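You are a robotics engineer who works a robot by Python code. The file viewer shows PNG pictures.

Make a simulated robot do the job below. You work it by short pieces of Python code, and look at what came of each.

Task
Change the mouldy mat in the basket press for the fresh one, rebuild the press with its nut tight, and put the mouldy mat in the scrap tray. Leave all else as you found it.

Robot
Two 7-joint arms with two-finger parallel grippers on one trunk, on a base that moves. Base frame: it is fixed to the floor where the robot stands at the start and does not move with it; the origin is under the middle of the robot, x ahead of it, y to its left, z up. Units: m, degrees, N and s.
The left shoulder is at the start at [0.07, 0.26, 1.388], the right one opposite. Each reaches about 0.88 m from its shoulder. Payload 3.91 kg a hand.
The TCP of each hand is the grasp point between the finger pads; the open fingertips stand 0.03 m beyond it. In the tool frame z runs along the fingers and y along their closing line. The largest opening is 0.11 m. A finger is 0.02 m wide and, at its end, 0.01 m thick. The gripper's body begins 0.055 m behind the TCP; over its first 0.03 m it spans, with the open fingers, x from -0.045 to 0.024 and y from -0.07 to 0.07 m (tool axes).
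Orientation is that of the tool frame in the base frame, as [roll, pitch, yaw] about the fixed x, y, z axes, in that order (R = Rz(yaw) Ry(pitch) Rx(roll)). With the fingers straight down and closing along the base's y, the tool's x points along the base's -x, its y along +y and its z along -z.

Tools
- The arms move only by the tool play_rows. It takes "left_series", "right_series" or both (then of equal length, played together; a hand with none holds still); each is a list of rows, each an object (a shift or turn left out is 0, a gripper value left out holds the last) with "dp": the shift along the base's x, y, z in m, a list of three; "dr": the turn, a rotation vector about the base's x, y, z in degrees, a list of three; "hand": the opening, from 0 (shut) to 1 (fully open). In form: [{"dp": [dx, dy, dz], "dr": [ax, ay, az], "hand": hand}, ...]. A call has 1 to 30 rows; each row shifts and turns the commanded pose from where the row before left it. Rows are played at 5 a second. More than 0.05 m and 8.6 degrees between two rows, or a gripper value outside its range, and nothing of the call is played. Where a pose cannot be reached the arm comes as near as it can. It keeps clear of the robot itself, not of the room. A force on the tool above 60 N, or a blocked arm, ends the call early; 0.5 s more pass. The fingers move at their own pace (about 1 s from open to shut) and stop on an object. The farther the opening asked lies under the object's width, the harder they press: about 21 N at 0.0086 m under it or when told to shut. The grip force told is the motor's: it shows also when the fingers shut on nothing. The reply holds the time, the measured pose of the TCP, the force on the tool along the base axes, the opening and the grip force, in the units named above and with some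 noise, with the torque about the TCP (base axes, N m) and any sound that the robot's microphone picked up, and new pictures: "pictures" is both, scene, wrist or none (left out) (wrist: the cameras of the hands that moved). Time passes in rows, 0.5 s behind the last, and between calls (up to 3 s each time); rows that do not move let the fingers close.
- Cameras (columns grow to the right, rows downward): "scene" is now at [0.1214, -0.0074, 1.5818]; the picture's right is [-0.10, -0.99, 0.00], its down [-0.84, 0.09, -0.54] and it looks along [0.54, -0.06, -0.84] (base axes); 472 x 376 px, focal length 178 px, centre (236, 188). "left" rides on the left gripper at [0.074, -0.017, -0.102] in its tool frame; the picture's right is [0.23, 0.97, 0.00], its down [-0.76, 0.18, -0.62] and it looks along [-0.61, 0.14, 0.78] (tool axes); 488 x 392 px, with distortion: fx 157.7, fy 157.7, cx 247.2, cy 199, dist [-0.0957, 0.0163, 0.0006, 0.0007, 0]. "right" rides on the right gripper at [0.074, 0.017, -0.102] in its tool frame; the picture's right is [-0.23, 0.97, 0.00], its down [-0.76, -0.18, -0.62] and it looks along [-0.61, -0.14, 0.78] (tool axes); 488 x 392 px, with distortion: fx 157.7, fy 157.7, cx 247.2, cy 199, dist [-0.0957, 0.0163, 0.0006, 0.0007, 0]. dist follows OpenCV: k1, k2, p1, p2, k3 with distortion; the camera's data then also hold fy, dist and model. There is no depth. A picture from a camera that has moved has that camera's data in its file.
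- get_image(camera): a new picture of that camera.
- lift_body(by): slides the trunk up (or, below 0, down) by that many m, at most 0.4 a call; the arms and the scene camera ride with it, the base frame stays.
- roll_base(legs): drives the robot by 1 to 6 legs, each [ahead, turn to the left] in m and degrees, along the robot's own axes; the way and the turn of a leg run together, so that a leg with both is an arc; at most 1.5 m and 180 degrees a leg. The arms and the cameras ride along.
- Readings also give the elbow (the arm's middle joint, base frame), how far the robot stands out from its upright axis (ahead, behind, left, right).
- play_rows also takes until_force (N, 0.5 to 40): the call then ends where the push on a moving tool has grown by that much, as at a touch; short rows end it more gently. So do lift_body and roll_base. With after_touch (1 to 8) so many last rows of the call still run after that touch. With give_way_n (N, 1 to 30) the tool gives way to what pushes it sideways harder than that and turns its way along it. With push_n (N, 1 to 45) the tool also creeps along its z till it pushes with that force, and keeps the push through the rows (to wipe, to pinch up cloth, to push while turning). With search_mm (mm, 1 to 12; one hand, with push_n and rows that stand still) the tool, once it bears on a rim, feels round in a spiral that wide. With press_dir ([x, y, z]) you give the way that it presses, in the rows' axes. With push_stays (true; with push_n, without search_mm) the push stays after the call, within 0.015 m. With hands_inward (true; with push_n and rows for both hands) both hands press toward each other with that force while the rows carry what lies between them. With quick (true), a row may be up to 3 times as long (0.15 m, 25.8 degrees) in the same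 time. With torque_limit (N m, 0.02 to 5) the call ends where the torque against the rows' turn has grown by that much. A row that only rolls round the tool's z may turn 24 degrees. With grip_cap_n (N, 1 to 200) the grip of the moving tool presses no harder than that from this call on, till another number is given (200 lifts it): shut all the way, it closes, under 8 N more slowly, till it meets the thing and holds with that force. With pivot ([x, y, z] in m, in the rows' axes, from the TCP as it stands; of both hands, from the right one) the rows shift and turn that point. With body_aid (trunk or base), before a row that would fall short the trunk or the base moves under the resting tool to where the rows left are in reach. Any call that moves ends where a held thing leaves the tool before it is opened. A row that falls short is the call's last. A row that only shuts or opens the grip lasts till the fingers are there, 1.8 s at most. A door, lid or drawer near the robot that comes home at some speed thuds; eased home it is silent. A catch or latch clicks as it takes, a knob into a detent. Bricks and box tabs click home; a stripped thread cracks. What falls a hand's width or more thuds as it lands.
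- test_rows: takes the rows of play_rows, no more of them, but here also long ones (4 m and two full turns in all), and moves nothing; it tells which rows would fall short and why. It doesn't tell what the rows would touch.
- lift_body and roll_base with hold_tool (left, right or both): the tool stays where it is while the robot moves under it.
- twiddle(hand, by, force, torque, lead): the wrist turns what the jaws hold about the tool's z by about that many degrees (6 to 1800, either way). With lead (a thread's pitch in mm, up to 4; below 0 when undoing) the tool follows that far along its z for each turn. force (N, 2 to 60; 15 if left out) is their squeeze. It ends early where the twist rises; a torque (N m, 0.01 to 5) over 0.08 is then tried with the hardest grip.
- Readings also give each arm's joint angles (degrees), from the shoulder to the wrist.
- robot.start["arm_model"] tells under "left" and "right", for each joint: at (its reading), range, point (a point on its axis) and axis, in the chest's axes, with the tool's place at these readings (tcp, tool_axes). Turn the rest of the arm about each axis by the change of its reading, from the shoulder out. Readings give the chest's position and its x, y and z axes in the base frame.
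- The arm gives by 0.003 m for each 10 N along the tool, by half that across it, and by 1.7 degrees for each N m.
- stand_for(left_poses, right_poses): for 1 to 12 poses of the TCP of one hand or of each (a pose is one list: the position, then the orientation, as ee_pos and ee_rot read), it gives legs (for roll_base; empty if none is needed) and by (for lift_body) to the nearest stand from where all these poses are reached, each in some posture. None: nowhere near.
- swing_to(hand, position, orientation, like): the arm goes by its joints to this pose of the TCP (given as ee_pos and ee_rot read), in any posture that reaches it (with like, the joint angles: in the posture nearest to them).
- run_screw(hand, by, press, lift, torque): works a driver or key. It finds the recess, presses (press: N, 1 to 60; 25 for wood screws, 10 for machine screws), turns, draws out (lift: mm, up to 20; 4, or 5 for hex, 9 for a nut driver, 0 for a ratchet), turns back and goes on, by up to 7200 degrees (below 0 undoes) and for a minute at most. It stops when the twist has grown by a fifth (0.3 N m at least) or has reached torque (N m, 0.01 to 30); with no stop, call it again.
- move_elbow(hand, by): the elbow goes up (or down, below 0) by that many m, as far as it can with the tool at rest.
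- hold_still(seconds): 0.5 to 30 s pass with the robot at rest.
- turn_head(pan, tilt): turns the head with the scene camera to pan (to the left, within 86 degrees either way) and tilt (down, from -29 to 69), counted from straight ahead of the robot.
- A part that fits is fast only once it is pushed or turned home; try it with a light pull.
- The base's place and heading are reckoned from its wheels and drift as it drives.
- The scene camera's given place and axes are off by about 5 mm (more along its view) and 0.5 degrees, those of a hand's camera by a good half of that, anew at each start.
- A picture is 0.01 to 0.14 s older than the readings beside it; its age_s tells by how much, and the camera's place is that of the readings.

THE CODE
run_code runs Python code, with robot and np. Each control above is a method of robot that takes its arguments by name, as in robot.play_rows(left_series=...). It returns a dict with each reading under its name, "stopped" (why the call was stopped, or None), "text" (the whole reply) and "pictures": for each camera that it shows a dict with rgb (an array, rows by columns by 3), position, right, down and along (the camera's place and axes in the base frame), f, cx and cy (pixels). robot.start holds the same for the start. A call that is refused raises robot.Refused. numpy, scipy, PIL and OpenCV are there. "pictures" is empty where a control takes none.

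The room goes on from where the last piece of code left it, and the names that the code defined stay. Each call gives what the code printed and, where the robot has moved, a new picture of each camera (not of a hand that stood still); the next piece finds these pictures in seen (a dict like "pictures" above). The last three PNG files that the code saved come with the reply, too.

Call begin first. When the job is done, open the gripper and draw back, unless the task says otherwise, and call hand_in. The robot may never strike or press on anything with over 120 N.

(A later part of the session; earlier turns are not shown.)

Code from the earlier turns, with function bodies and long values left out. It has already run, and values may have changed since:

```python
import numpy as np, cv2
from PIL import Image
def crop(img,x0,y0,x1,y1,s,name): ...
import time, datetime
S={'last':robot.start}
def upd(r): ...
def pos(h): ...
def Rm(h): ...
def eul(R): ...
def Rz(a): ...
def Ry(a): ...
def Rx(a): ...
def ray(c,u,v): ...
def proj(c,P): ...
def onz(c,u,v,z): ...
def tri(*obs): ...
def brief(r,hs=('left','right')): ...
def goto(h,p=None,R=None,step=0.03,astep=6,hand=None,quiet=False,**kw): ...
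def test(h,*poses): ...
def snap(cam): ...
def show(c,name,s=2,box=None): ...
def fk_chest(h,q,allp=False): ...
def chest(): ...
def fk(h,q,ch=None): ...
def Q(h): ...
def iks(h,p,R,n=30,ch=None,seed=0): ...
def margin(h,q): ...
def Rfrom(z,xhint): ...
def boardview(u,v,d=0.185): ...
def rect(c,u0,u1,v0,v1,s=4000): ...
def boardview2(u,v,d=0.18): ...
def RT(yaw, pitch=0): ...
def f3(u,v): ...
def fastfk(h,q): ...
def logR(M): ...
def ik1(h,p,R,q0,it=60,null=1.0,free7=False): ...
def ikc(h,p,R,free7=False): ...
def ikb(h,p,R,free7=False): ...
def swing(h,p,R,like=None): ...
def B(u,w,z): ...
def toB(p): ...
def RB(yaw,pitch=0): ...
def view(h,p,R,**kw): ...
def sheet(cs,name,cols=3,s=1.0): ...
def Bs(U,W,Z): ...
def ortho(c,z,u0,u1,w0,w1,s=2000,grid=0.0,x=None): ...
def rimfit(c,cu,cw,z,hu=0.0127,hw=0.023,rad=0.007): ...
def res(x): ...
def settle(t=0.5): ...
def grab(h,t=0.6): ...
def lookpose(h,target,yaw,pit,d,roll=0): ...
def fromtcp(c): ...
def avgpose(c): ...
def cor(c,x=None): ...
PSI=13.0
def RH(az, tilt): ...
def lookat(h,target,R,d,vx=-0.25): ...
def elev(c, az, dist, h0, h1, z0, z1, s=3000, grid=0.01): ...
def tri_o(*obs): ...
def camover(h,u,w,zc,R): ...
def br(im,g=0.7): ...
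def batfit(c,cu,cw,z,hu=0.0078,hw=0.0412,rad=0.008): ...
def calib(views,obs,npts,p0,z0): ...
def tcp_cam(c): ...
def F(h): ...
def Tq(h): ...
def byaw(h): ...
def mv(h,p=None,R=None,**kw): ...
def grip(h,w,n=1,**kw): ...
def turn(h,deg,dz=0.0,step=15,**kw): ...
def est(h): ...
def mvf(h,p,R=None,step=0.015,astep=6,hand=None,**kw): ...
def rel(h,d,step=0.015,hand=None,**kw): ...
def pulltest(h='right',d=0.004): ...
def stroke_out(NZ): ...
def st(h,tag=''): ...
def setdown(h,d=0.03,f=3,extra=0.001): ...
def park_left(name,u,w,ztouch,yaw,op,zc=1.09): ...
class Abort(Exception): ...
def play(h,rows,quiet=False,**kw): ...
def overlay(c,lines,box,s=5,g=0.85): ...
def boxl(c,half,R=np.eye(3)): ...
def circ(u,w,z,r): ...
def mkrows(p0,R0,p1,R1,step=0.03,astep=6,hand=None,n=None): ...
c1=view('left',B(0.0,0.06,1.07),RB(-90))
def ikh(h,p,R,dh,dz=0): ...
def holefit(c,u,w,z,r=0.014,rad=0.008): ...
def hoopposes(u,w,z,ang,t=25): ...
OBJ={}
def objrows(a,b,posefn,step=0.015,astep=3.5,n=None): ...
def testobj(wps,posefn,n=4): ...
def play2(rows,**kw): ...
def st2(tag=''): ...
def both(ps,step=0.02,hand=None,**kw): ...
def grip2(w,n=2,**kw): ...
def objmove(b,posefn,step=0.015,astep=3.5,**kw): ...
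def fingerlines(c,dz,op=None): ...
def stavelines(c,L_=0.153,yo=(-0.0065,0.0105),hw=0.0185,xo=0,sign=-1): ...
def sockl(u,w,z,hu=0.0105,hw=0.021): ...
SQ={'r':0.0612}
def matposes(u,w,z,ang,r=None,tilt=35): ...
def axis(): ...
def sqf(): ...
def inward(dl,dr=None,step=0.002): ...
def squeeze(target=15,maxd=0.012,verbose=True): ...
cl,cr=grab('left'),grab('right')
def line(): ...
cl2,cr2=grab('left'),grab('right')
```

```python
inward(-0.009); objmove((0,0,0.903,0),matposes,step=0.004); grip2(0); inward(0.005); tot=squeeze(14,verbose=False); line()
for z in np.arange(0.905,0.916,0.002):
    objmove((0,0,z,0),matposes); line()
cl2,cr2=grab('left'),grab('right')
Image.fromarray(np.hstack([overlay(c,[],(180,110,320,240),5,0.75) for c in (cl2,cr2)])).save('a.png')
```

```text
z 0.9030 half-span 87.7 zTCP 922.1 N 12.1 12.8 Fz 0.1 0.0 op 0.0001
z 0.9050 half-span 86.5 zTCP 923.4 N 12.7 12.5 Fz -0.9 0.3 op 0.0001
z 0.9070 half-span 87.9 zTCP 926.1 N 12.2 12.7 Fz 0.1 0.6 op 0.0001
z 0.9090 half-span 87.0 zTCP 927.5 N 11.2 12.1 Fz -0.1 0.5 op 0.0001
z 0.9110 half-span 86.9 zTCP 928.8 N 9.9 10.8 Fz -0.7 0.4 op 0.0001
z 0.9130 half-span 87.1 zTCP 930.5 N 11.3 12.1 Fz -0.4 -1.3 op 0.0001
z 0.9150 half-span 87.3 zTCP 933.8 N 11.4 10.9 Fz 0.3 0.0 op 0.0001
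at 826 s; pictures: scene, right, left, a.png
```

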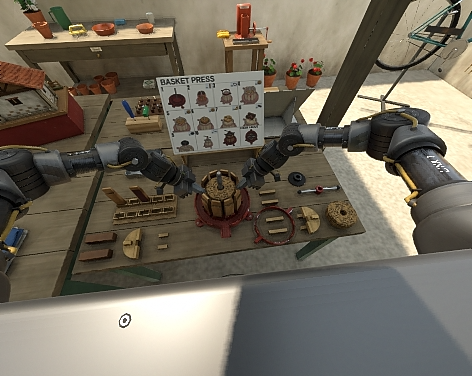

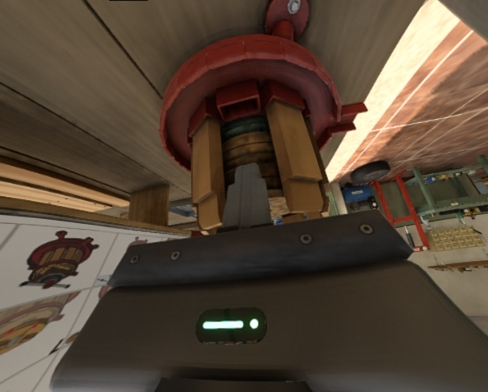

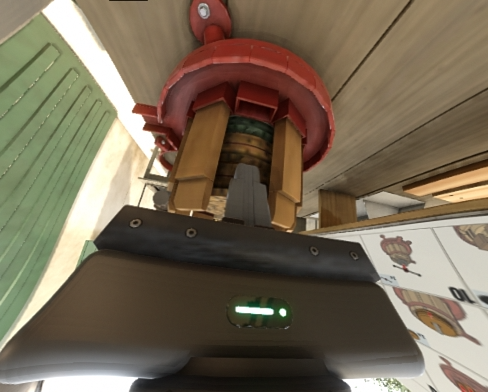

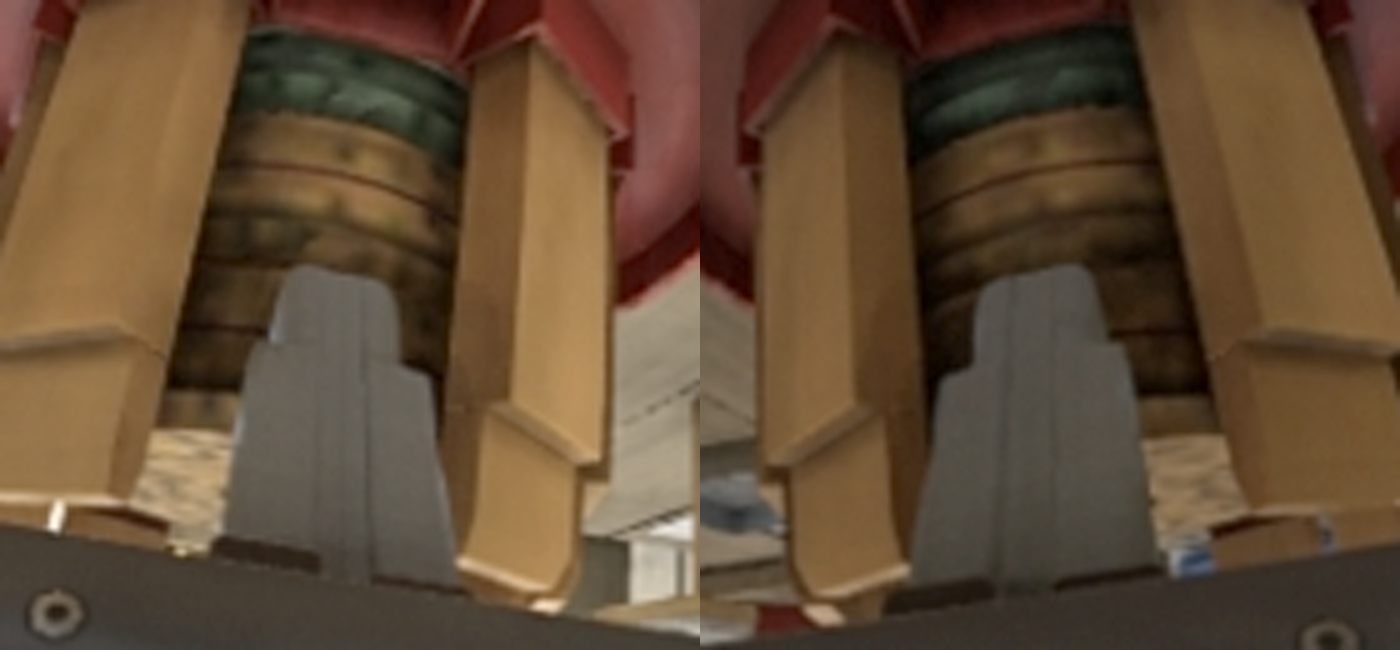

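```python
inward(-0.012); inward(-0.035,step=0.008)
mv('right',B(0.0,-0.22,0.95),RB(90,35))
mv('right',B(0.10,-0.22,0.81),RB(90,35))
rel('right',[0,0,-0.03],step=0.003,until_force=4); st('right','touch')
rel('right',[0,0,-0.003]); st('right','press')
for d in ([0,0.002,0],)*3+([0,-0.002,0],)*4+([0.002,0,0],)*3:
    rel('right',d); st('right',str(d))
rel('right',[0,0,0.02])
```

```text
touch r p [ 100.4 -219.2  790.2] yaw 90.3 F [0.6 0.5 0.4] T [ 0.   -0.03 -0.01] op 0.0 gf 16.6 TOUCH 
press r p [ 100.4 -219.3  790.2] yaw 90.3 F [-1.9  0.3  6.8] T [0.07 0.08 0.01] op 0.0 gf 16.4  
[0, 0.002, 0] r p [ 100.4 -219.3  790.2] yaw 90.3 F [-0.7 -2.4  8.4] T [-0.04  0.01 -0.01] op 0.0 gf 16.6  
[0, 0.002, 0] r p [ 100.3 -219.2  790.2] yaw 90.2 F [-1.5 -4.9  8. ] T [-0.07  0.07  0.03] op 0.0 gf 16.3  
[0, 0.002, 0] r p [ 100.4 -219.1  790.2] yaw 90.1 F [-1.7 -6.4  8.2] T [-0.12  0.04  0.02] op 0.0 gf 16.5  
[0, -0.002, 0] r p [ 100.5 -219.   790.3] yaw 90.1 F [-2.8 -5.   8. ] T [-0.05  0.08  0.  ] op 0.0 gf 16.3  
[0, -0.002, 0] r p [ 100.4 -219.2  790.2] yaw 90.3 F [-1.8 -3.2  9.4] T [ 0.07  0.03 -0.01] op 0.0 gf 16.8  
[0, -0.002, 0] r p [ 100.5 -219.3  790.2] yaw 90.3 F [-2.2  1.3  8.7] T [0.14 0.06 0.01] op 0.0 gf 16.2  
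[0, -0.002, 0] r p [ 100.4 -219.4  790.2] yaw 90.1 F [-1.9  3.9  7.6] T [0.17 0.01 0.03] op 0.0 gf 16.6  
[0.002, 0, 0] r p [ 100.4 -219.4  790.1] yaw 90.0 F [-3.4  3.8  7.1] T [0.21 0.12 0.06] op 0.0 gf 15.9  
[0.002, 0, 0] r p [ 100.8 -219.5  790.2] yaw 89.9 F [-7.1  2.2  7.9] T [0.18 0.23 0.1 ] op 0.0 gf 16.5  
[0.002, 0, 0] r p [ 104.1 -220.2  791.1] yaw 89.7 F [-5.7  0.6  8.5] T [0.06 0.17 0.05] op 0.0 gf 16.0
at 841 s; pictures: scene, right, left
```

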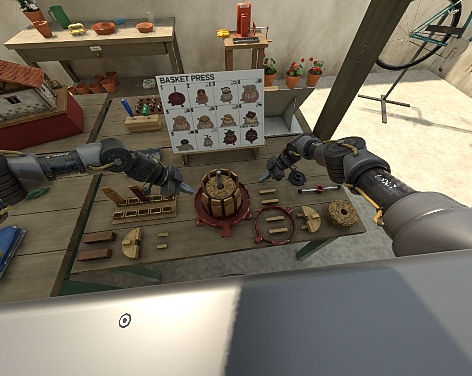

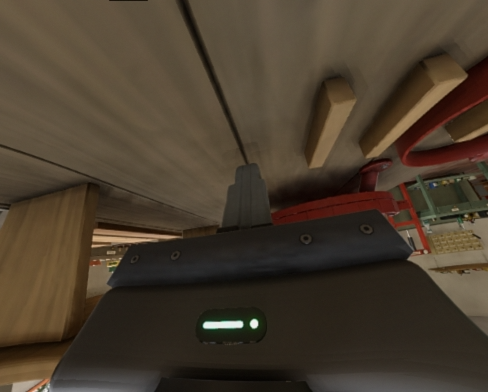

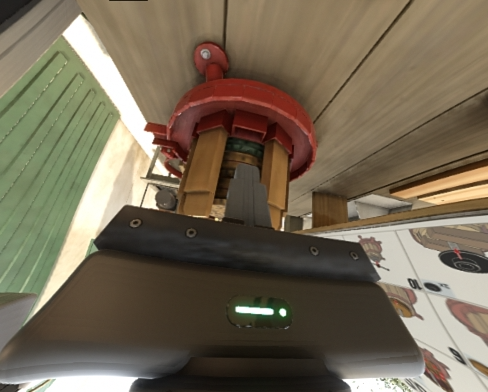

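```python
mv('right',B(0.05,-0.22,0.96),RB(90,35)); 
def tipat(p,R): return np.array(p)-R@np.array([0.01,0,0.03])
R=RB(90,35)
mv('right',tipat(B(0,-0.10,0.945),R),R); mv('right',tipat(B(0,-0.042,0.945),R),R,step=0.015)
rel('right',[0,0,-0.022],step=0.003,until_force=4); st('right','touch')
rel('right',[0,0,-0.003]); st('right','press')
for d in ([0,0.001,0],)*4+([0,-0.001,0],)*6+([0,0.001,0],)*2:
    rel('right',d); st('right',str(d))
rel('right',[0,0,0.015])
```

```text
touch r p [  0.3 -50.1 960.3] yaw 90.0 F [ 0.8  0.7 -0.3] T [ 0.03 -0.02  0.01] op 0.0 gf 16.5 TOUCH 
press r p [  0.1 -50.1 960.3] yaw 90.0 F [-0.7 -1.7  7.8] T [-0.   -0.02  0.  ] op 0.0 gf 16.1  
[0, 0.001, 0] r p [  0.1 -50.1 960.2] yaw 90.0 F [-0.2 -2.7  9.1] T [-0.01  0.01 -0.02] op 0.0 gf 16.7  
[0, 0.001, 0] r p [  0.1 -50.1 960.3] yaw 90.0 F [-0.  -3.3  8.2] T [-0.03  0.03  0.04] op 0.0 gf 17.2  
[0, 0.001, 0] r p [  0.3 -48.5 960.5] yaw 90.0 F [-0.9 -2.8  8.3] T [-0.01  0.02  0.01] op 0.0 gf 16.4  
[0, 0.001, 0] r p [  1.2 -46.6 960.9] yaw 90.0 F [-1.  -3.3  8.9] T [-0.07  0.02  0.  ] op 0.0 gf 16.7  
[0, -0.001, 0] r p [  1.3 -46.5 960.9] yaw 90.1 F [ 0.  -0.8  7.5] T [ 0.04 -0.03  0.02] op 0.0 gf 16.4  
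[0, -0.001, 0] r p [  1.2 -46.6 960.8] yaw 90.1 F [-0.2 -1.6  7.7] T [0.06 0.01 0.  ] op 0.0 gf 16.2  
[0, -0.001, 0] r p [  1.2 -46.6 960.8] yaw 90.1 F [-0.1  0.8  6.8] T [ 0.07 -0.02 -0.02] op 0.0 gf 16.7  
[0, -0.001, 0] r p [  1.2 -46.7 960.8] yaw 90.2 F [-1.1  3.4  7.3] T [0.13 0.01 0.02] op 0.0 gf 16.9  
[0, -0.001, 0] r p [  0.4 -47.6 959.1] yaw 90.1 F [-0.7  3.3  7.3] T [ 0.21 -0.02  0.01] op 0.0 gf 16.7  
[0, -0.001, 0] r p [ -0.2 -50.  959.6] yaw 90.2 F [0.8 2.8 7.4] T [ 0.13 -0.01  0.01] op 0.0 gf 16.3  
[0, 0.001, 0] r p [ -0.2 -50.2 959.6] yaw 90.2 F [-1.6  2.1  7.2] T [0.11 0.03 0.  ] op 0.0 gf 17.1  
[0, 0.001, 0] r p [ -0.1 -50.3 959.6] yaw 90.1 F [-1.7  0.6  6.5] T [0.11 0.05 0.  ] op 0.0 gf 16.3
at 855 s; pictures: scene, right
```

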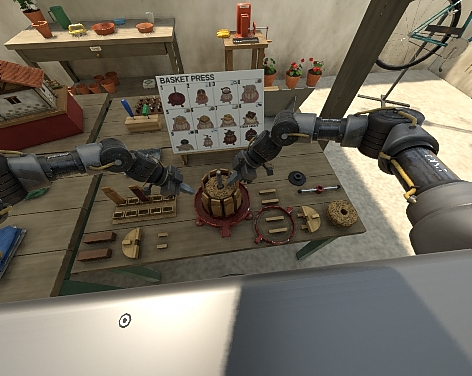

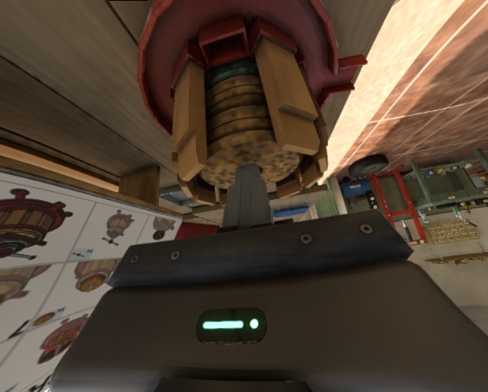

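```python
mv('right',tipat(B(0,-0.11,0.945),R),R,step=0.015)
mvf('right',*matposes(0,0,0.915,0,r=0.070)['right'])
for k in range(12):
    rel('right',[0,0.002,0]); 
    if F('right')[1]<-8: break
st('right','press')
for d in ([0,0,-0.001],)*5+([0.001,0,0],)*3+([-0.001,0,0],)*3+([0,0,0.001],)*5:
    rel('right',d); st('right',str(d))
c=grab('right'); Image.fromarray(overlay(c,[],(180,110,320,240),5,0.75)).save('a.png')
```

```text
press r p [  0.8 -84.1 933.8] yaw 89.6 F [-1.9 -9.8  0.6] T [-0.2   0.04  0.07] op 0.0 gf 16.1  
[0, 0, -0.001] r p [  1.4 -82.8 932.7] yaw 89.6 F [-1.2 -8.6  0.6] T [-0.16 -0.    0.03] op 0.0 gf 16.0  
[0, 0, -0.001] r p [  1.2 -82.8 932.2] yaw 89.6 F [-0.2 -8.6  0.3] T [-0.16  0.03  0.  ] op 0.0 gf 16.6  
[0, 0, -0.001] r p [  0.4 -83.3 930.3] yaw 89.6 F [-0.7 -8.3  0.7] T [-0.1   0.03 -0.02] op 0.0 gf 16.4  
[0, 0, -0.001] r p [  0.4 -83.3 929.6] yaw 89.6 F [-1.2 -8.2  0. ] T [-0.13  0.01  0.  ] op 0.0 gf 16.3  
[0, 0, -0.001] r p [  0.4 -83.3 929.3] yaw 89.6 F [-0.3 -8.3  0.2] T [-0.17  0.01 -0.01] op 0.0 gf 16.6  
[0.001, 0, 0] r p [  1.6 -82.1 929.6] yaw 89.6 F [-0.6 -8.3  0.5] T [-0.16  0.03 -0.02] op 0.0 gf 16.4  
[0.001, 0, 0] r p [  2.8 -82.5 929.4] yaw 89.6 F [ 0.1 -8.2  0.6] T [-0.14  0.03 -0.02] op 0.0 gf 17.0  
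[0.001, 0, 0] r p [  3.5 -83.6 929. ] yaw 89.6 F [-1.2 -8.4  0.5] T [-0.18  0.02 -0.01] op 0.0 gf 16.7  
[-0.001, 0, 0] r p [  2.5 -82.7 929. ] yaw 89.6 F [-0.7 -8.3  0. ] T [-0.16  0.07 -0.02] op 0.0 gf 16.9  
[-0.001, 0, 0] r p [  2.2 -82.6 928.7] yaw 89.7 F [-0.8 -6.  -0.7] T [-0.13 -0.02  0.  ] op 0.0 gf 16.6  
[-0.001, 0, 0] r p [  1.2 -83.6 927. ] yaw 89.7 F [-0.1 -6.6 -0.1] T [-0.12 -0.   -0.03] op 0.0 gf 16.5  
[0, 0, 0.001] r p [  0.3 -82.2 929.4] yaw 89.7 F [-1.3 -6.3  0.4] T [-0.12  0.02  0.  ] op 0.0 gf 16.6  
[0, 0, 0.001] r p [  1.  -81.9 931.3] yaw 89.6 F [-0.2 -8.9 -0.3] T [-0.15 -0.03  0.01] op 0.0 gf 17.0  
[0, 0, 0.001] r p [  0.7 -81.9 931.8] yaw 89.6 F [-0.9 -6.9 -0.1] T [-0.14  0.01 -0.02] op 0.0 gf 16.4  
[0, 0, 0.001] r p [  1.  -82.6 929.9] yaw 89.6 F [-0.8 -5.5 -0.2] T [-0.12 -0.    0.  ] op 0.0 gf 16.7  
[0, 0, 0.001] r p [  1.9 -83.3 931.4] yaw 89.7 F [-0.8 -6.8 -0.7] T [-0.17  0.03  0.  ] op 0.0 gf 16.8
at 871 s; pictures: scene, right, a.png
```

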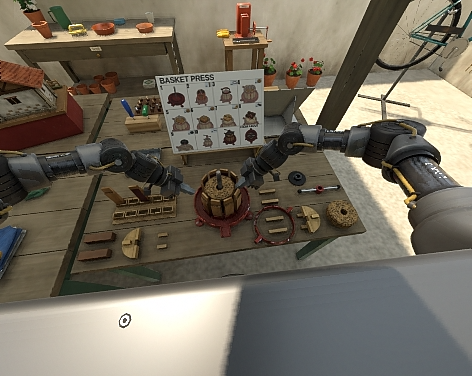

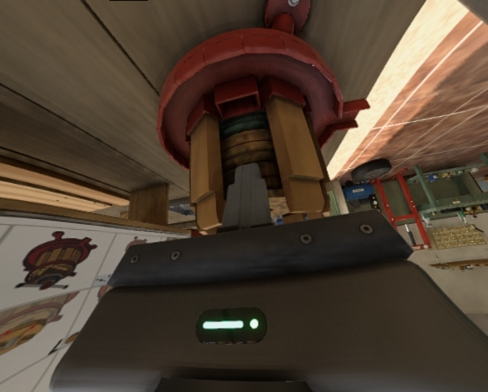

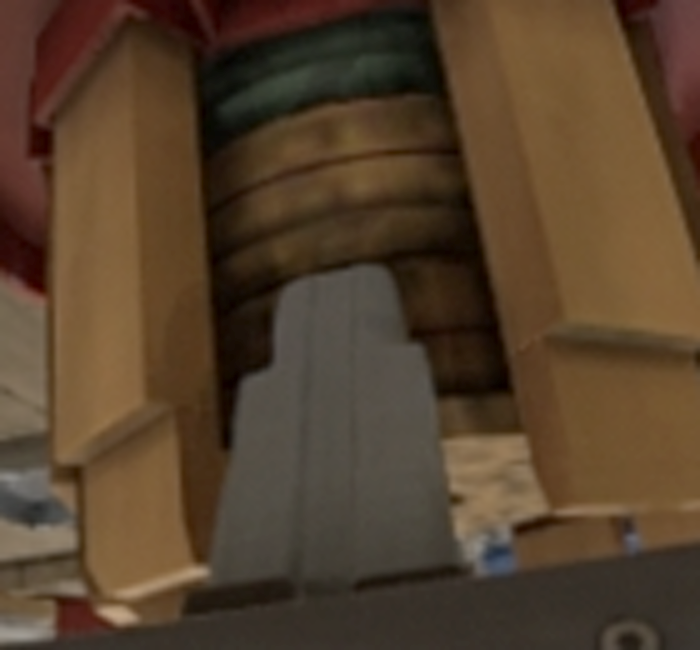

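```python
def slidetest(h='right'):
    for k in range(14):
        rel(h,[0,0.0015,0]); 
        if F(h)[1]<-8: break
    st(h,'press')
    for d in ([0,0,-0.0015],)*3+([0,0,0.0015],)*3:
        rel(h,d); st(h,str(d))
    rel(h,[0,-0.012,0],step=0.004)
rel('right',[0,-0.03,0],step=0.006)
mv('right',B(0,-0.11,0.935),RB(90)); mvf('right',B(0,-0.080,0.934),RB(90),step=0.008)
slidetest()
mv('right',B(0,-0.125,0.935),RB(90)); mv('right',B(0,-0.125,0.935),RB(180),astep=8); mvf('right',B(0,-0.080,0.934),RB(180),step=0.008)
slidetest()
```

```text
press r p [ -1.3 -67.  933.6] yaw 89.5 F [-0.8 -9.8  1. ] T [-0.09  0.01 -0.02] op 0.0 gf 16.5  
[0, 0, -0.0015] r p [ -1.3 -67.  933.6] yaw 89.6 F [-0.4 -9.6  5.7] T [-0.04 -0.01 -0.03] op 0.0 gf 16.5  
[0, 0, -0.0015] r p [ -0.7 -66.8 930.3] yaw 89.6 F [ -1.7 -10.3   3.9] T [-0.04 -0.02 -0.04] op 0.0 gf 16.4  
[0, 0, -0.0015] r p [  0.2 -68.  930.5] yaw 89.6 F [-1.1 -9.5  4.3] T [-0.01  0.   -0.03] op 0.0 gf 15.9  
[0, 0, 0.0015] r p [  0.2 -67.9 930. ] yaw 89.6 F [-0.8 -9.5  2.3] T [-0.05 -0.05 -0.02] op 0.0 gf 16.3  
[0, 0, 0.0015] r p [  0.2 -67.9 930. ] yaw 89.6 F [-1.4 -9.  -2.2] T [-0.08 -0.01  0.02] op 0.0 gf 16.5  
[0, 0, 0.0015] r p [  1.4 -67.8 929.1] yaw 89.6 F [-0.  -8.5 -4.4] T [-0.11  0.02 -0.02] op 0.0 gf 16.0  
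press r p [  0.7 -66.1 933.2] yaw 179.8 F [ -2.1 -10.1  -0.3] T [-0.19  0.05 -0.02] op 0.0 gf 16.7  
[0, 0, -0.0015] r p [  0.9 -66.  933.2] yaw 179.8 F [-0.7 -9.1  2.7] T [-0.15  0.07 -0.07] op 0.0 gf 16.2  
[0, 0, -0.0015] r p [  0.8 -66.1 933.1] yaw 179.8 F [  0.9 -10.3   7.3] T [-0.13  0.06 -0.05] op 0.0 gf 16.3  
[0, 0, -0.0015] r p [  0.8 -66.  933.1] yaw 179.6 F [  1.7 -11.8  10.5] T [-0.09  0.01 -0.05] op 0.0 gf 16.0  
[0, 0, 0.0015] r p [  0.8 -66.  933.1] yaw 179.6 F [  0.7 -11.5   6.7] T [-0.12 -0.08 -0.03] op 0.0 gf 16.8  
[0, 0, 0.0015] r p [  0.8 -66.  933.1] yaw 179.7 F [ -1.5 -12.1   4.1] T [-0.19 -0.14 -0.05] op 0.0 gf 16.4  
[0, 0, 0.0015] r p [  0.9 -66.  933.1] yaw 179.7 F [ -1.1 -11.3   1.6] T [-0.2  -0.14 -0.04] op 0.0 gf 16.2
at 899 s; pictures: scene, right
```

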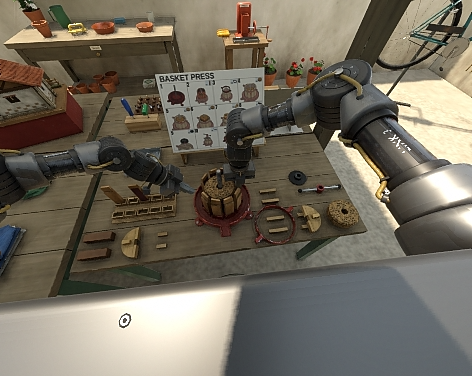

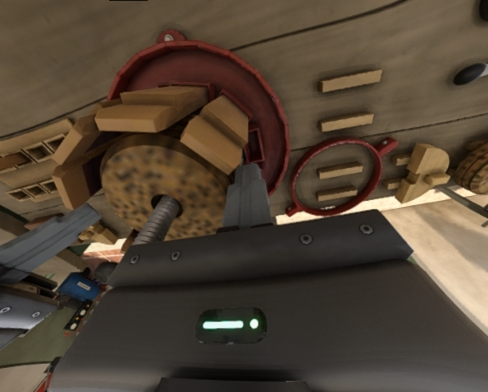

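```python
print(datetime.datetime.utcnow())
def inner_off(R,op):
    pts=np.array([[x,y,0.03] for x in (-0.01,0.01) for y in (-op/2-0.01,op/2+0.01)])
    d=(pts@R.T)@Rz(PSI); m=d[:,1].max(); sel=d[d[:,1]>m-1e-4]; return sel.mean(0)
def trial(name,R,op=0.0,z=0.912):
    off=inner_off(R,op); 
    mv('right',B(0,-0.16,0.95),None); mv('right',B(0,-0.16,0.95),R,astep=8,hand=op/0.11)
    mv('right',B(*(np.array([0,-0.085,z])-off)),R); mvf('right',B(*(np.array([0,-0.061,z])-off)),R,step=0.008)
    for k in range(10):
        rel('right',[0,0.0015,0])
        if F('right')[1]<-8: break
    out=[F('right').copy()]
    for k in range(3): rel('right',[0,0,-0.0015]); out.append(F('right').copy())
    settle(2); out.append(F('right').copy())
    print(name,'r %.1f'%(-(toB(pos('right'))+off)[1]*1000),' '.join('(N %.1f Fz %.1f)'%(-f[1],f[2]) for f in out))
    rel('right',[0,-0.008,0],step=0.004); rel('right',[0,-0.025,0],step=0.008)
rel('right',[0,-0.025,0],step=0.008)
trial('tilt5',RB(90,5)); trial('tilt15',RB(90,15)); trial('tilt35',RB(90,35)); trial('tilt55',RB(90,55))
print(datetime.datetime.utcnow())
```

```text
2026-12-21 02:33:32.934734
tilt5 r 56.8 (N 8.6 Fz -0.5) (N 7.8 Fz 0.7) (N 8.9 Fz 0.6) (N 8.8 Fz -0.6) (N 8.7 Fz 0.4)
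tilt15 r 56.5 (N 12.4 Fz -0.4) (N 12.5 Fz -0.2) (N 11.8 Fz 1.3) (N 13.8 Fz 0.6) (N 13.4 Fz -0.3)
tilt35 r 56.4 (N 11.7 Fz 0.0) (N 10.8 Fz -0.3) (N 9.3 Fz 0.8) (N 9.7 Fz -0.9) (N 8.7 Fz 0.5)
tilt55 r 58.2 (N 9.9 Fz 2.2) (N 10.0 Fz 3.5) (N 10.3 Fz 5.2) (N 10.5 Fz 4.9) (N 11.1 Fz 5.1)
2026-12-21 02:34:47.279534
at 959 s; pictures: scene, right
```

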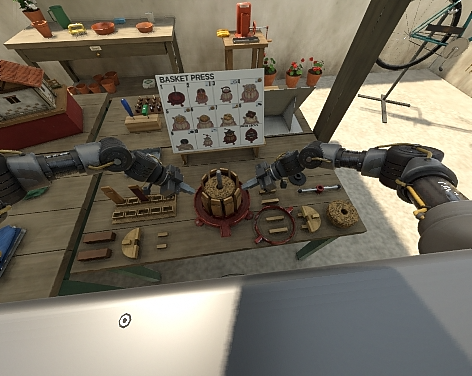

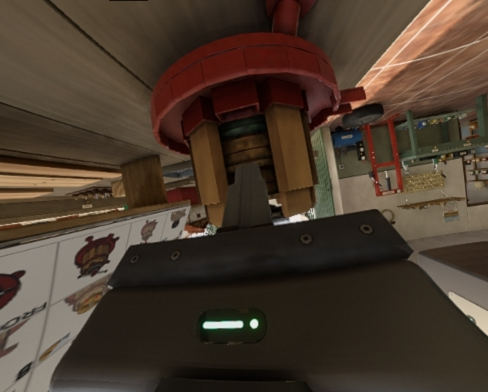

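```python
def RS(az,tilt,roll): return RB(az,tilt)@Rz(roll)
def trial(name,R,op=0.0,z=0.914,off=None,N=13):
    off=inner_off(R,op) if off is None else off
    mv('right',B(0,-0.17,0.95),None); mv('right',B(0,-0.17,0.95),R,astep=8,hand=op/0.11)
    mv('right',B(*(np.array([0,-0.085,z])-off)),R); mvf('right',B(*(np.array([0,-0.059,z])-off)),R,step=0.008)
    for k in range(10):
        rel('right',[0,0.002,0])
        if F('right')[1]<-N: break
    out=[F('right').copy()]
    for k in range(3): rel('right',[0,0,-0.002]); out.append(F('right').copy())
    settle(2); out.append(F('right').copy())
    print(name,'r %.1f'%(-(toB(pos('right'))+off)[1]*1000),' '.join('(N %.1f Fz %.1f)'%(-f[1],f[2]) for f in out),S['last']['right_opening'])
    rel('right',[0,-0.010,0],step=0.004); rel('right',[0,-0.025,0],step=0.008)
def padoff(R,op):
    d=(np.array([[0,-op/2,0.03],[0,op/2,0.03]])@R.T)@Rz(PSI); return d[np.argmin(d[:,2])]
trial('tilt45',RB(90,45)); trial('tilt70',RB(90,70)); trial('tilt55 open',RB(90,55),0.012)
for t in (45,30):
    R=RS(90,t,90); trial(f'shut rolled {t}',R)
    trial(f'pad edge {t}',R,0.045,off=padoff(R,0.045))
```

```text
tilt45 r 55.9 (N 13.0 Fz 1.5) (N 13.6 Fz 2.8) (N 13.0 Fz 5.4) (N 12.8 Fz 6.2) (N 14.8 Fz 5.8) 0.0
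tilt70 r 56.0 (N 13.6 Fz 0.7) (N 14.8 Fz 5.2) (N 14.9 Fz 5.8) (N 15.0 Fz 6.8) (N 14.2 Fz 6.3) 0.0
tilt55 open r 57.7 (N 15.8 Fz 2.7) (N 16.8 Fz 6.6) (N 17.6 Fz 8.4) (N 17.1 Fz 6.9) (N 17.5 Fz 5.9) 0.0117
shut rolled 45 r 55.1 (N 13.6 Fz 2.3) (N 16.0 Fz 5.4) (N 15.0 Fz 10.7) (N 15.4 Fz 12.1) (N 15.0 Fz 12.1) 0.0001
pad edge 45 r 55.5 (N 15.1 Fz 0.2) (N 14.4 Fz -0.1) (N 15.4 Fz 0.5) (N 16.6 Fz 0.2) (N 16.9 Fz 1.0) 0.0483
shut rolled 30 r 54.3 (N 13.7 Fz 2.1) (N 15.5 Fz 6.4) (N 15.9 Fz 11.5) (N 16.4 Fz 15.4) (N 15.5 Fz 13.4) 0.0
pad edge 30 r 56.2 (N 14.2 Fz 1.8) (N 14.5 Fz 3.7) (N 15.6 Fz 10.9) (N 15.4 Fz 10.8) (N 15.6 Fz 10.0) 0.0449
at 1058 s; pictures: scene, right
```

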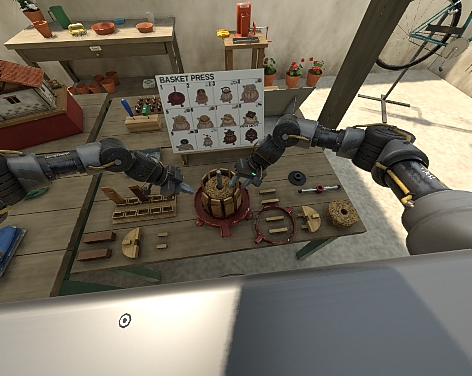

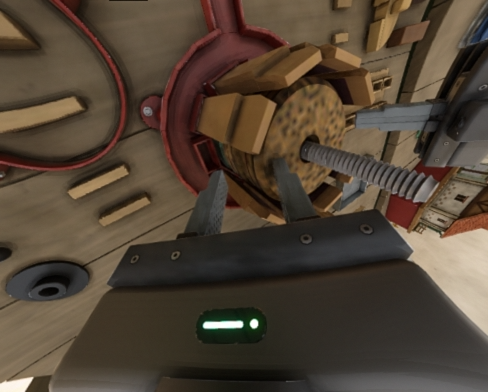

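```python
ROLL={'left':90,'right':90}; TILT=38
def matposes(u,w,z,ang,r=None,tilt=None,roll=None):
    out={}; r=SQ['r'] if r is None else r; tilt=tilt or TILT; roll=roll or ROLL
    for h,az in (('left',-90+ang),('right',90+ang)):
        R=RS(az,tilt,roll[h]); d=Rz(PSI+az)@np.array([1.,0,0])
        e=R@np.array([0,0.010*np.sign(R[2,1]),0.03])
        out[h]=(B(u,w,z)-d*r-e,R)
    return out
for rl in (90,-90):
    ps=matposes(0,0,0.91,0,roll={'left':rl,'right':rl})
    print('roll',rl,{h:(Rz(-PSI)@ps[h][1][:,0]).round(1) for h in ps})
    for wp in ((0,0,0.84,0),(0,0,1.07,0),(-0.09,-0.10,1.07,12),(-0.127,-0.218,1.0,25),(-0.127,-0.218,0.81,30),(-0.135,0.185,1.0,-25),(-0.135,0.185,0.79,-28)):
        line_=f'  {wp}: '
        for h,(p,R) in matposes(*wp,roll={'left':rl,'right':rl}).items():
            o=ikb(h,p,R); line_+=f' {h}:'+(' / '.join(f'{m:.0f} {q.round().astype(int)}' for q,m in o[:1]) if o else '--')
        print(line_)
print(Q('left'),Q('right'))
```

```text
roll 90 {'left': array([ 1.,  0., -0.]), 'right': array([-1., -0., -0.])}
  (0, 0, 0.84, 0):  left:45 [  65   31 -102   86  -33    4  -39] right:39 [ 60  27 -90  81 -44   4 133]
  (0, 0, 1.07, 0):  left:34 [  94   38 -102  110  -43   10  -14] right:12 [ 84  33 -86 104 -57   9 160]
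  (-0.09, -0.1, 1.07, 12):  left:14 [  95   22 -103  130  -44  -22   23] right:24 [ 92  49 -99 116 -52  20 148]
  (-0.127, -0.218, 1.0, 25):  left:17 [  85   -6 -106  119  -55  -44   51] right:28 [  91   55 -111  104  -56   31  115]
  (-0.127, -0.218, 0.81, 30):  left:29 [ 34   6 -88  97 -19 -57 -30] right:34 [  67   41 -110   75  -50   30   93]
  (-0.135, 0.185, 1.0, -25):  left:29 [  87   60 -105  112  -55   25  -58] right:19 [  86   -4 -108  124  -53  -44 -132]
  (-0.135, 0.185, 0.79, -28):  left:37 [  61   45 -104   82  -47   22  -82] right:32 [ 19   9 -73  97 -21 -54 126]
roll -90 {'left': array([-1.,  0., -0.]), 'right': array([ 1., -0., -0.])}
  (0, 0, 0.84, 0):  left:38 [ 58  32 -88  85 -43   1 134] right:39 [ 60  27 -89  80 -45   3 -48]
  (0, 0, 1.07, 0):  left:9 [ 83  38 -84 109 -57   7 163] right:37 [ 91  33 -97 105 -47  11 -17]
  (-0.09, -0.1, 1.07, 12):  left:14 [  96   22 -106  130  -42  -22 -157] right:28 [  93   49 -101  116  -50   20  -32]
  (-0.127, -0.218, 1.0, 25):  left:17 [  86   -6 -107  119  -54  -44 -129] right:28 [  91   55 -110  104  -56   31  -65]
  (-0.127, -0.218, 0.81, 30):  left:28 [ 18   5 -71  97 -16 -60 125] right:34 [  67   41 -110   75  -50   30  -87]
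  (-0.135, 0.185, 1.0, -25):  left:30 [  88   60 -106  113  -54   25  122] right:19 [  85   -4 -107  124  -54  -44   47]
  (-0.135, 0.185, 0.79, -28):  left:38 [  61   45 -104   82  -46   22   98] right:32 [ 23   9 -77  97 -21 -54 -49]
[ 73.2  38.8 -98.8  97.6 -42.8   3.6  56. ] [ 68.8  25.9 -85.1  91.7 -59.8  -3.8 146.9]
at 1058 s; pictures: none, as the robot has not moved
```

```python
ROLL={'left':90,'right':-90}
mv('right',B(0,-0.18,0.96),None); mv('right',B(0,-0.18,0.96),RS(90,TILT,0),astep=8,hand=0); mv('right',B(0,-0.18,0.96),RS(90,TILT,-90),astep=8)
mv('left',B(0,0.18,0.96),None); mv('left',B(0,0.18,0.96),RS(-90,TILT,90),astep=8,hand=0)
both(matposes(0,0,0.913,0,r=0.095)); both(matposes(0,0,0.913,0,r=0.072),step=0.008); OBJ['p']=(0,0,0.913,0); st2()
inward(0.008,step=0.003); tot=squeeze(17); line()
c0=(grab('left'),grab('right'))
for z in (0.916,0.919,0.925):
    objmove((0,0,z,0),matposes,step=0.003); line()
settle(5); line(); st2()
c1=(grab('left'),grab('right'))
sheet([overlay(c,[],(130,70,370,240),3,0.75) for c in c0+c1],'a.png',2)
```

```text
l p [ -1.2  98.9 930.9] yaw -179.9 F [ 0.1  0.8 -0.7] T [-0.01  0.   -0.03] op 0.0001 gf 16.3  
 r p [ -1.4 -97.9 930.5] yaw 180.0 F [ 1.2 -0.6  0.2] T [-0.01  0.   -0.03] op 0.0 gf 15.5  
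  sq 0 0.1 -0.9
  sq 1.5 -0.5 -0.2
  sq 3.0 0.6 -0.4
  sq 4.5 1.1 1.4
  sq 6.0 3.1 1.7
  sq 7.5 8.2 5.5
  sq 9.0 9.3 8.7
  sq 10.5 12.1 11.5
  sq 11.5 13.3 13.9
Traceback (most recent call last):
  File "code98", line 6, in <module>
    inward(0.008,step=0.003); tot=squeeze(17); line()
                                  ~~~~~~~^^^^
  File "code87", line 15, in squeeze
    if tot>maxd: raise Abort('no contact')
                 ^^^^^^^^^^^^^^^^^^^^^^^^^
Abort: no contact
at 1079 s; pictures: scene, right, left
```

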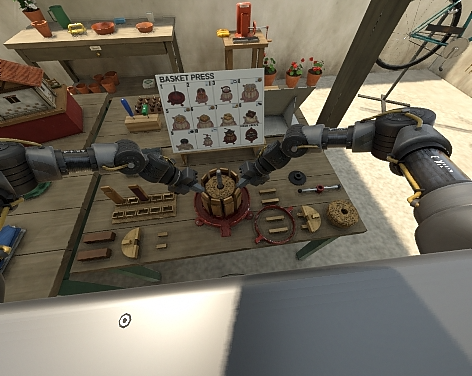

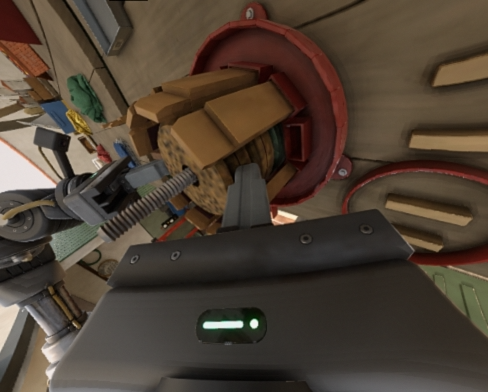

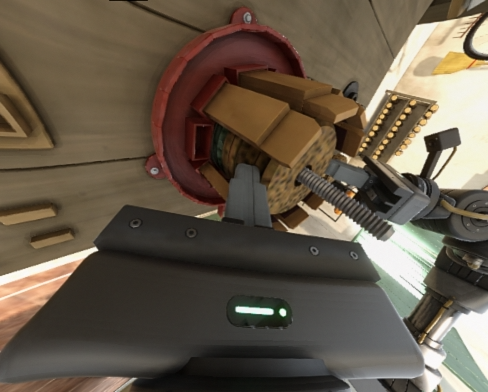

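```python
tot=squeeze(17); line()
c0=(grab('left'),grab('right'))
for z in (0.916,0.919,0.925):
    objmove((0,0,z,0),matposes,step=0.003); line()
settle(5); line(); st2()
c1=(grab('left'),grab('right'))
sheet([overlay(c,[],(130,70,370,240),3,0.75) for c in c0+c1],'a.png',2)
```

```text
sq 0 15.5 12.6
  sq 0.6 17.0 15.0
z 0.9130 half-span 83.7 zTCP 930.6 N 17.0 15.0 Fz 2.8 2.0 op 0.0001
z 0.9160 half-span 83.5 zTCP 931.2 N 13.6 13.3 Fz -2.1 -1.9 op 0.0001
z 0.9190 half-span 83.9 zTCP 934.3 N 14.1 13.2 Fz -1.1 -2.0 op 0.0001
z 0.9250 half-span 84.4 zTCP 940.9 N 15.0 14.7 Fz -2.4 -1.5 op 0.0001
z 0.9250 half-span 84.4 zTCP 940.9 N 14.2 15.3 Fz -1.3 -3.0 op 0.0001
 l p [ -0.5  84.9 940.7] yaw -179.8 F [-0.2 14.2 -1.3] T [ 0.27 -0.    0.  ] op 0.0001 gf 16.0  
 r p [ -0.7 -84.  941.2] yaw 179.8 F [ -1.1 -15.3  -3. ] T [-0.31  0.01 -0.02] op 0.0 gf 16.3
at 1091 s; pictures: scene, right, left, a.png
```

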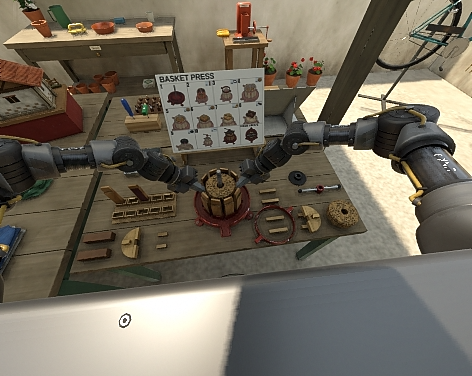

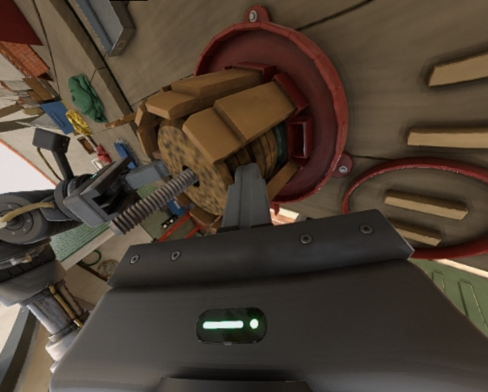

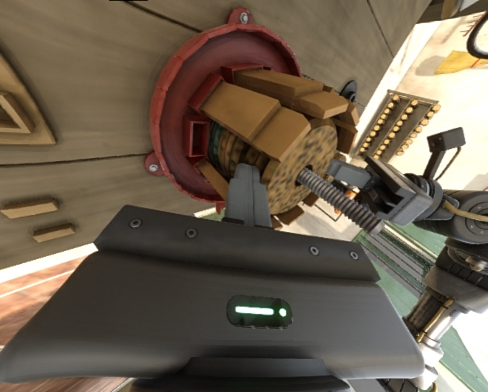

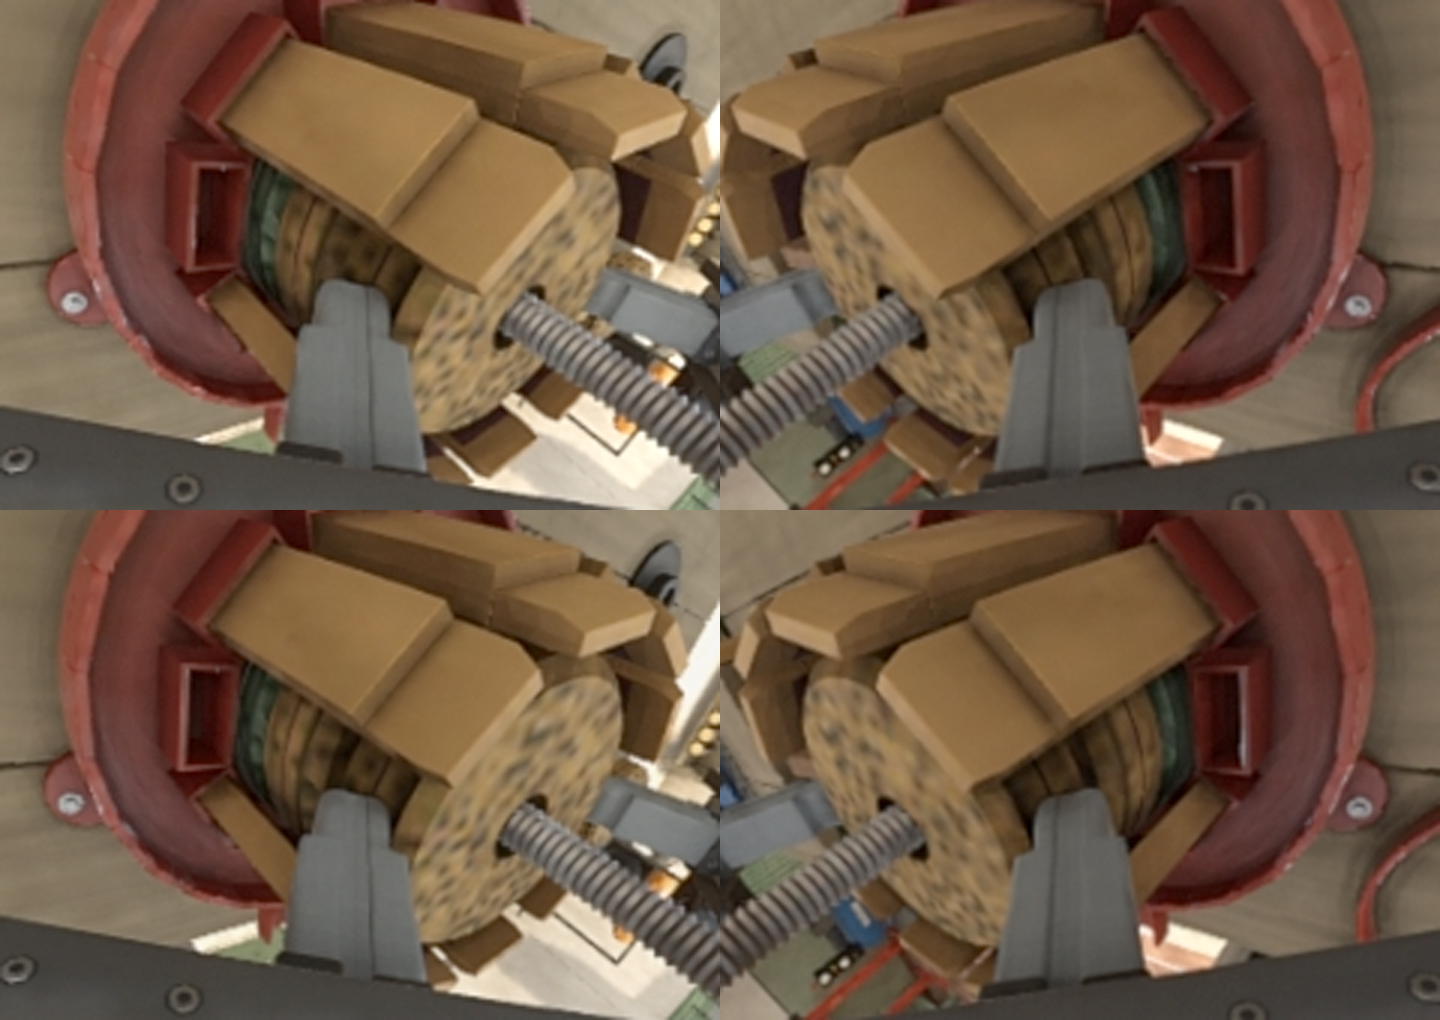

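```python
tot=squeeze(18,verbose=False); line()
for k in range(3):
    objmove((0,0,0.945,0),matposes,step=0.02); objmove((0,0,0.922,0),matposes,step=0.02)
line(); c2=(grab('left'),grab('right'))
r=objmove((0,0,0.98,0),matposes,step=0.008); line()
objmove((0,0,0.98,10),matposes,astep=2); line(); objmove((0,0,0.98,0),matposes,astep=2); line()
objmove((0,0,1.03,0),matposes,step=0.008); line(); st2(); c3=(grab('left'),grab('right'))
sheet([overlay(c,[],(130,70,370,240),3,0.75) for c in c2+c3],'a.png',2)
```

```text
z 0.9250 half-span 84.0 zTCP 940.5 N 17.4 17.4 Fz -2.5 -2.1 op 0.0001
z 0.9220 half-span 83.4 zTCP 937.5 N 15.4 16.1 Fz -1.9 -0.4 op 0.0001
z 0.9800 half-span 83.5 zTCP 994.8 N 17.3 16.0 Fz -1.4 -2.4 op 0.0001
z 0.9800 half-span 83.6 zTCP 994.3 N 16.3 16.4 Fz -2.6 -2.5 op 0.0001
z 0.9800 half-span 83.4 zTCP 995.3 N 16.9 16.3 Fz -2.5 -2.2 op 0.0001
z 1.0300 half-span 83.9 zTCP 1044.6 N 17.8 17.3 Fz 0.0 -2.5 op 0.0001
 l p [  -2.5   84.5 1044.9] yaw -179.8 F [ 0.4 17.8  0. ] T [ 0.39 -0.01 -0.01] op 0.0001 gf 15.8  
 r p [   0.4  -83.3 1044.4] yaw 179.7 F [ -0.2 -17.3  -2.5] T [-0.33 -0.03  0.  ] op 0.0 gf 16.1
at 1110 s; pictures: scene, right, left, a.png
```

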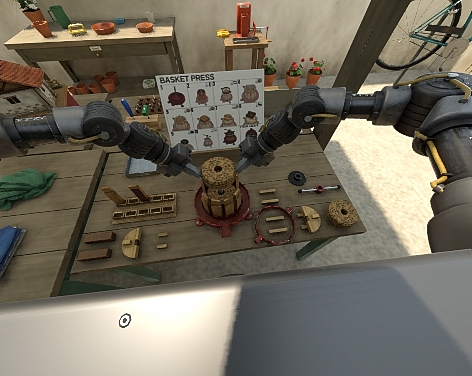

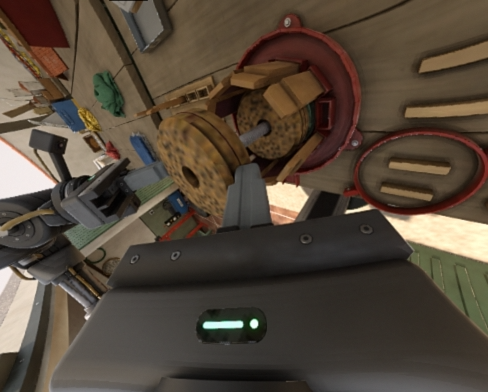

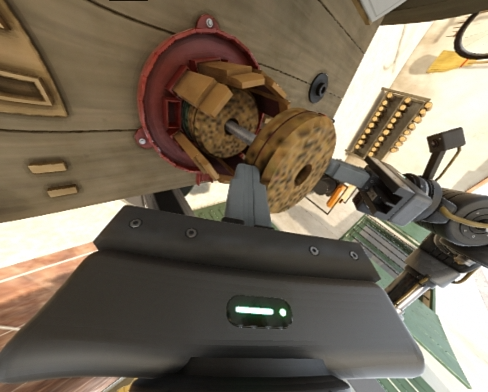

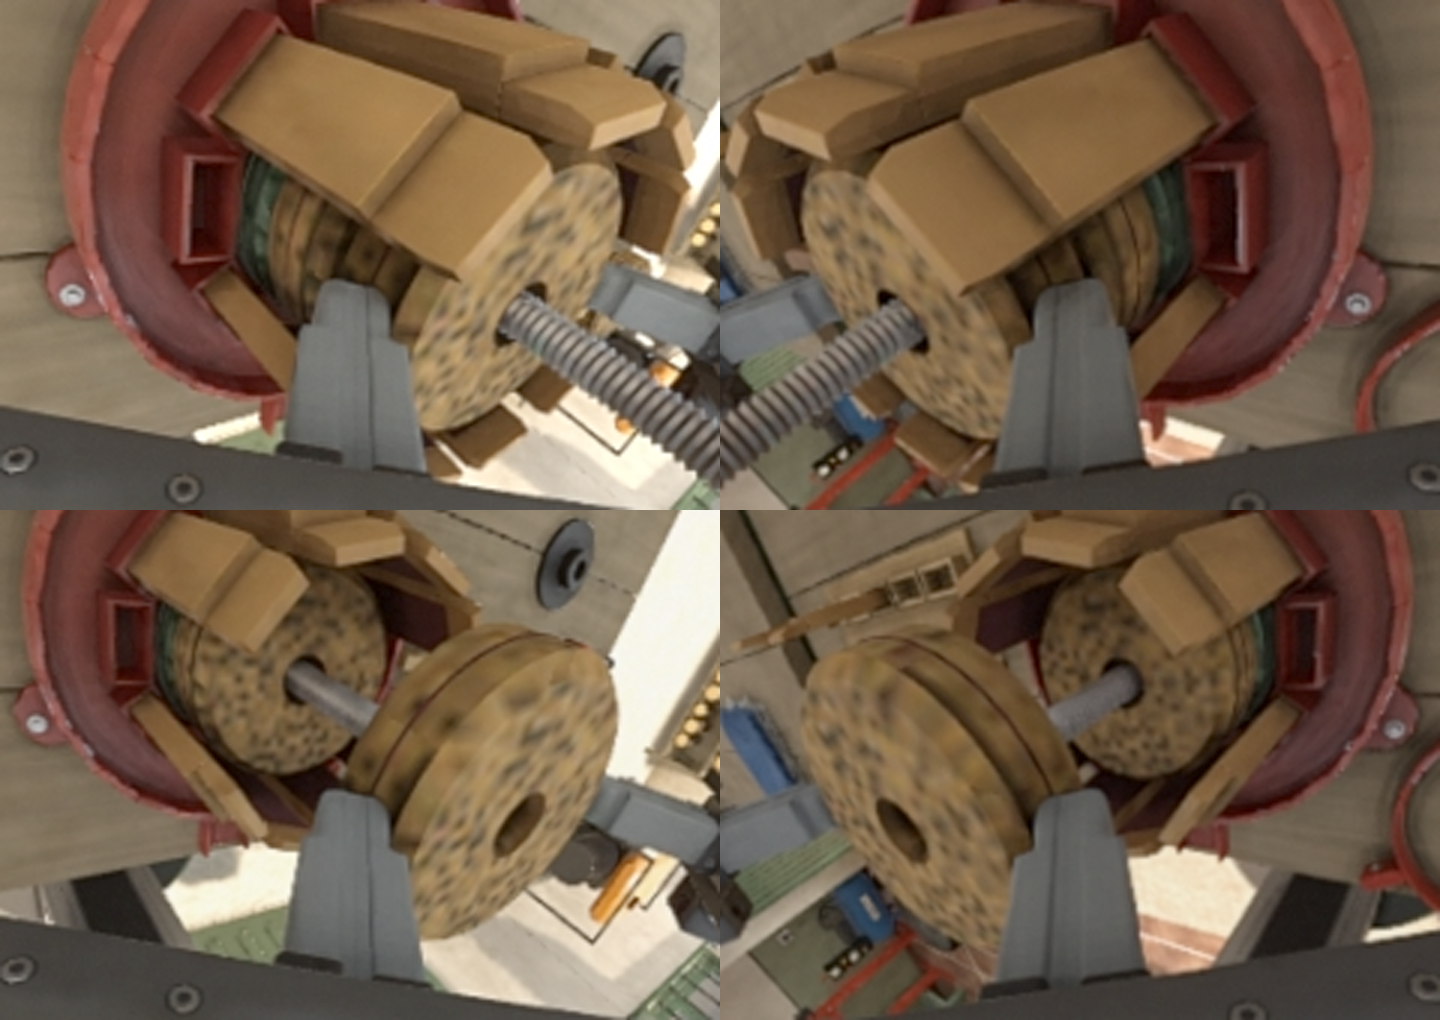

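```python
SQ['r']=0.0504
def inward(dl,dr=None,step=0.002):
    dr=dl if dr is None else dr; a=Rz(PSI)@axis(); n=int(max(1,np.ceil(max(abs(dl),abs(dr))/step)))
    SQ['r']-=(dl+dr)/2
    return play2({'left':[{'dp':(a*dl/n).tolist()}]*n,'right':[{'dp':(-a*dr/n).tolist()}]*n})
def carry(wps,step=0.012):
    for wp in wps:
        objmove(wp,matposes,step=step,astep=2); line()
        fl,fr=sqf()
        if min(fl,fr)<8: raise Abort('squeeze lost')
        if (fl+fr)/2<15 or (fl+fr)/2>22: squeeze(18,verbose=False)
toA=[(0,0,1.064,0),(-0.09,-0.10,1.064,12),(-0.127,-0.218,1.0,25),(-0.127,-0.218,0.90,28)]
testobj([OBJ['p']]+toA+[(-0.127,-0.218,0.80,30)],matposes,n=5)
carry(toA)
cl,cr=grab('left'),grab('right'); st2()
sheet([cl,cr],'a.png',2,1.5)
```

```text
every row is in reach
z 1.0640 half-span 83.4 zTCP 1078.7 N 18.6 19.1 Fz -1.9 -1.3 op 0.0001
z 1.0640 half-span 83.0 zTCP 1079.6 N 17.7 19.0 Fz -2.1 -1.6 op 0.0001
z 1.0000 half-span 82.1 zTCP 1016.1 N 20.4 21.0 Fz -1.5 -1.5 op 0.0001
z 0.9000 half-span 82.8 zTCP 916.9 N 17.9 18.4 Fz -1.7 -2.2 op 0.0001
 l p [-168.6 -146.2  914.1] yaw -152.4 F [-8.2 16.  -2.1] T [0.32 0.17 0.03] op 0.0001 gf 15.6  
 r p [ -88.4 -292.   917.3] yaw -152.5 F [  7.9 -15.1  -1.8] T [-0.34 -0.19 -0.02] op 0.0 gf 15.6
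at 1121 s; pictures: scene, right, left, a.png
```

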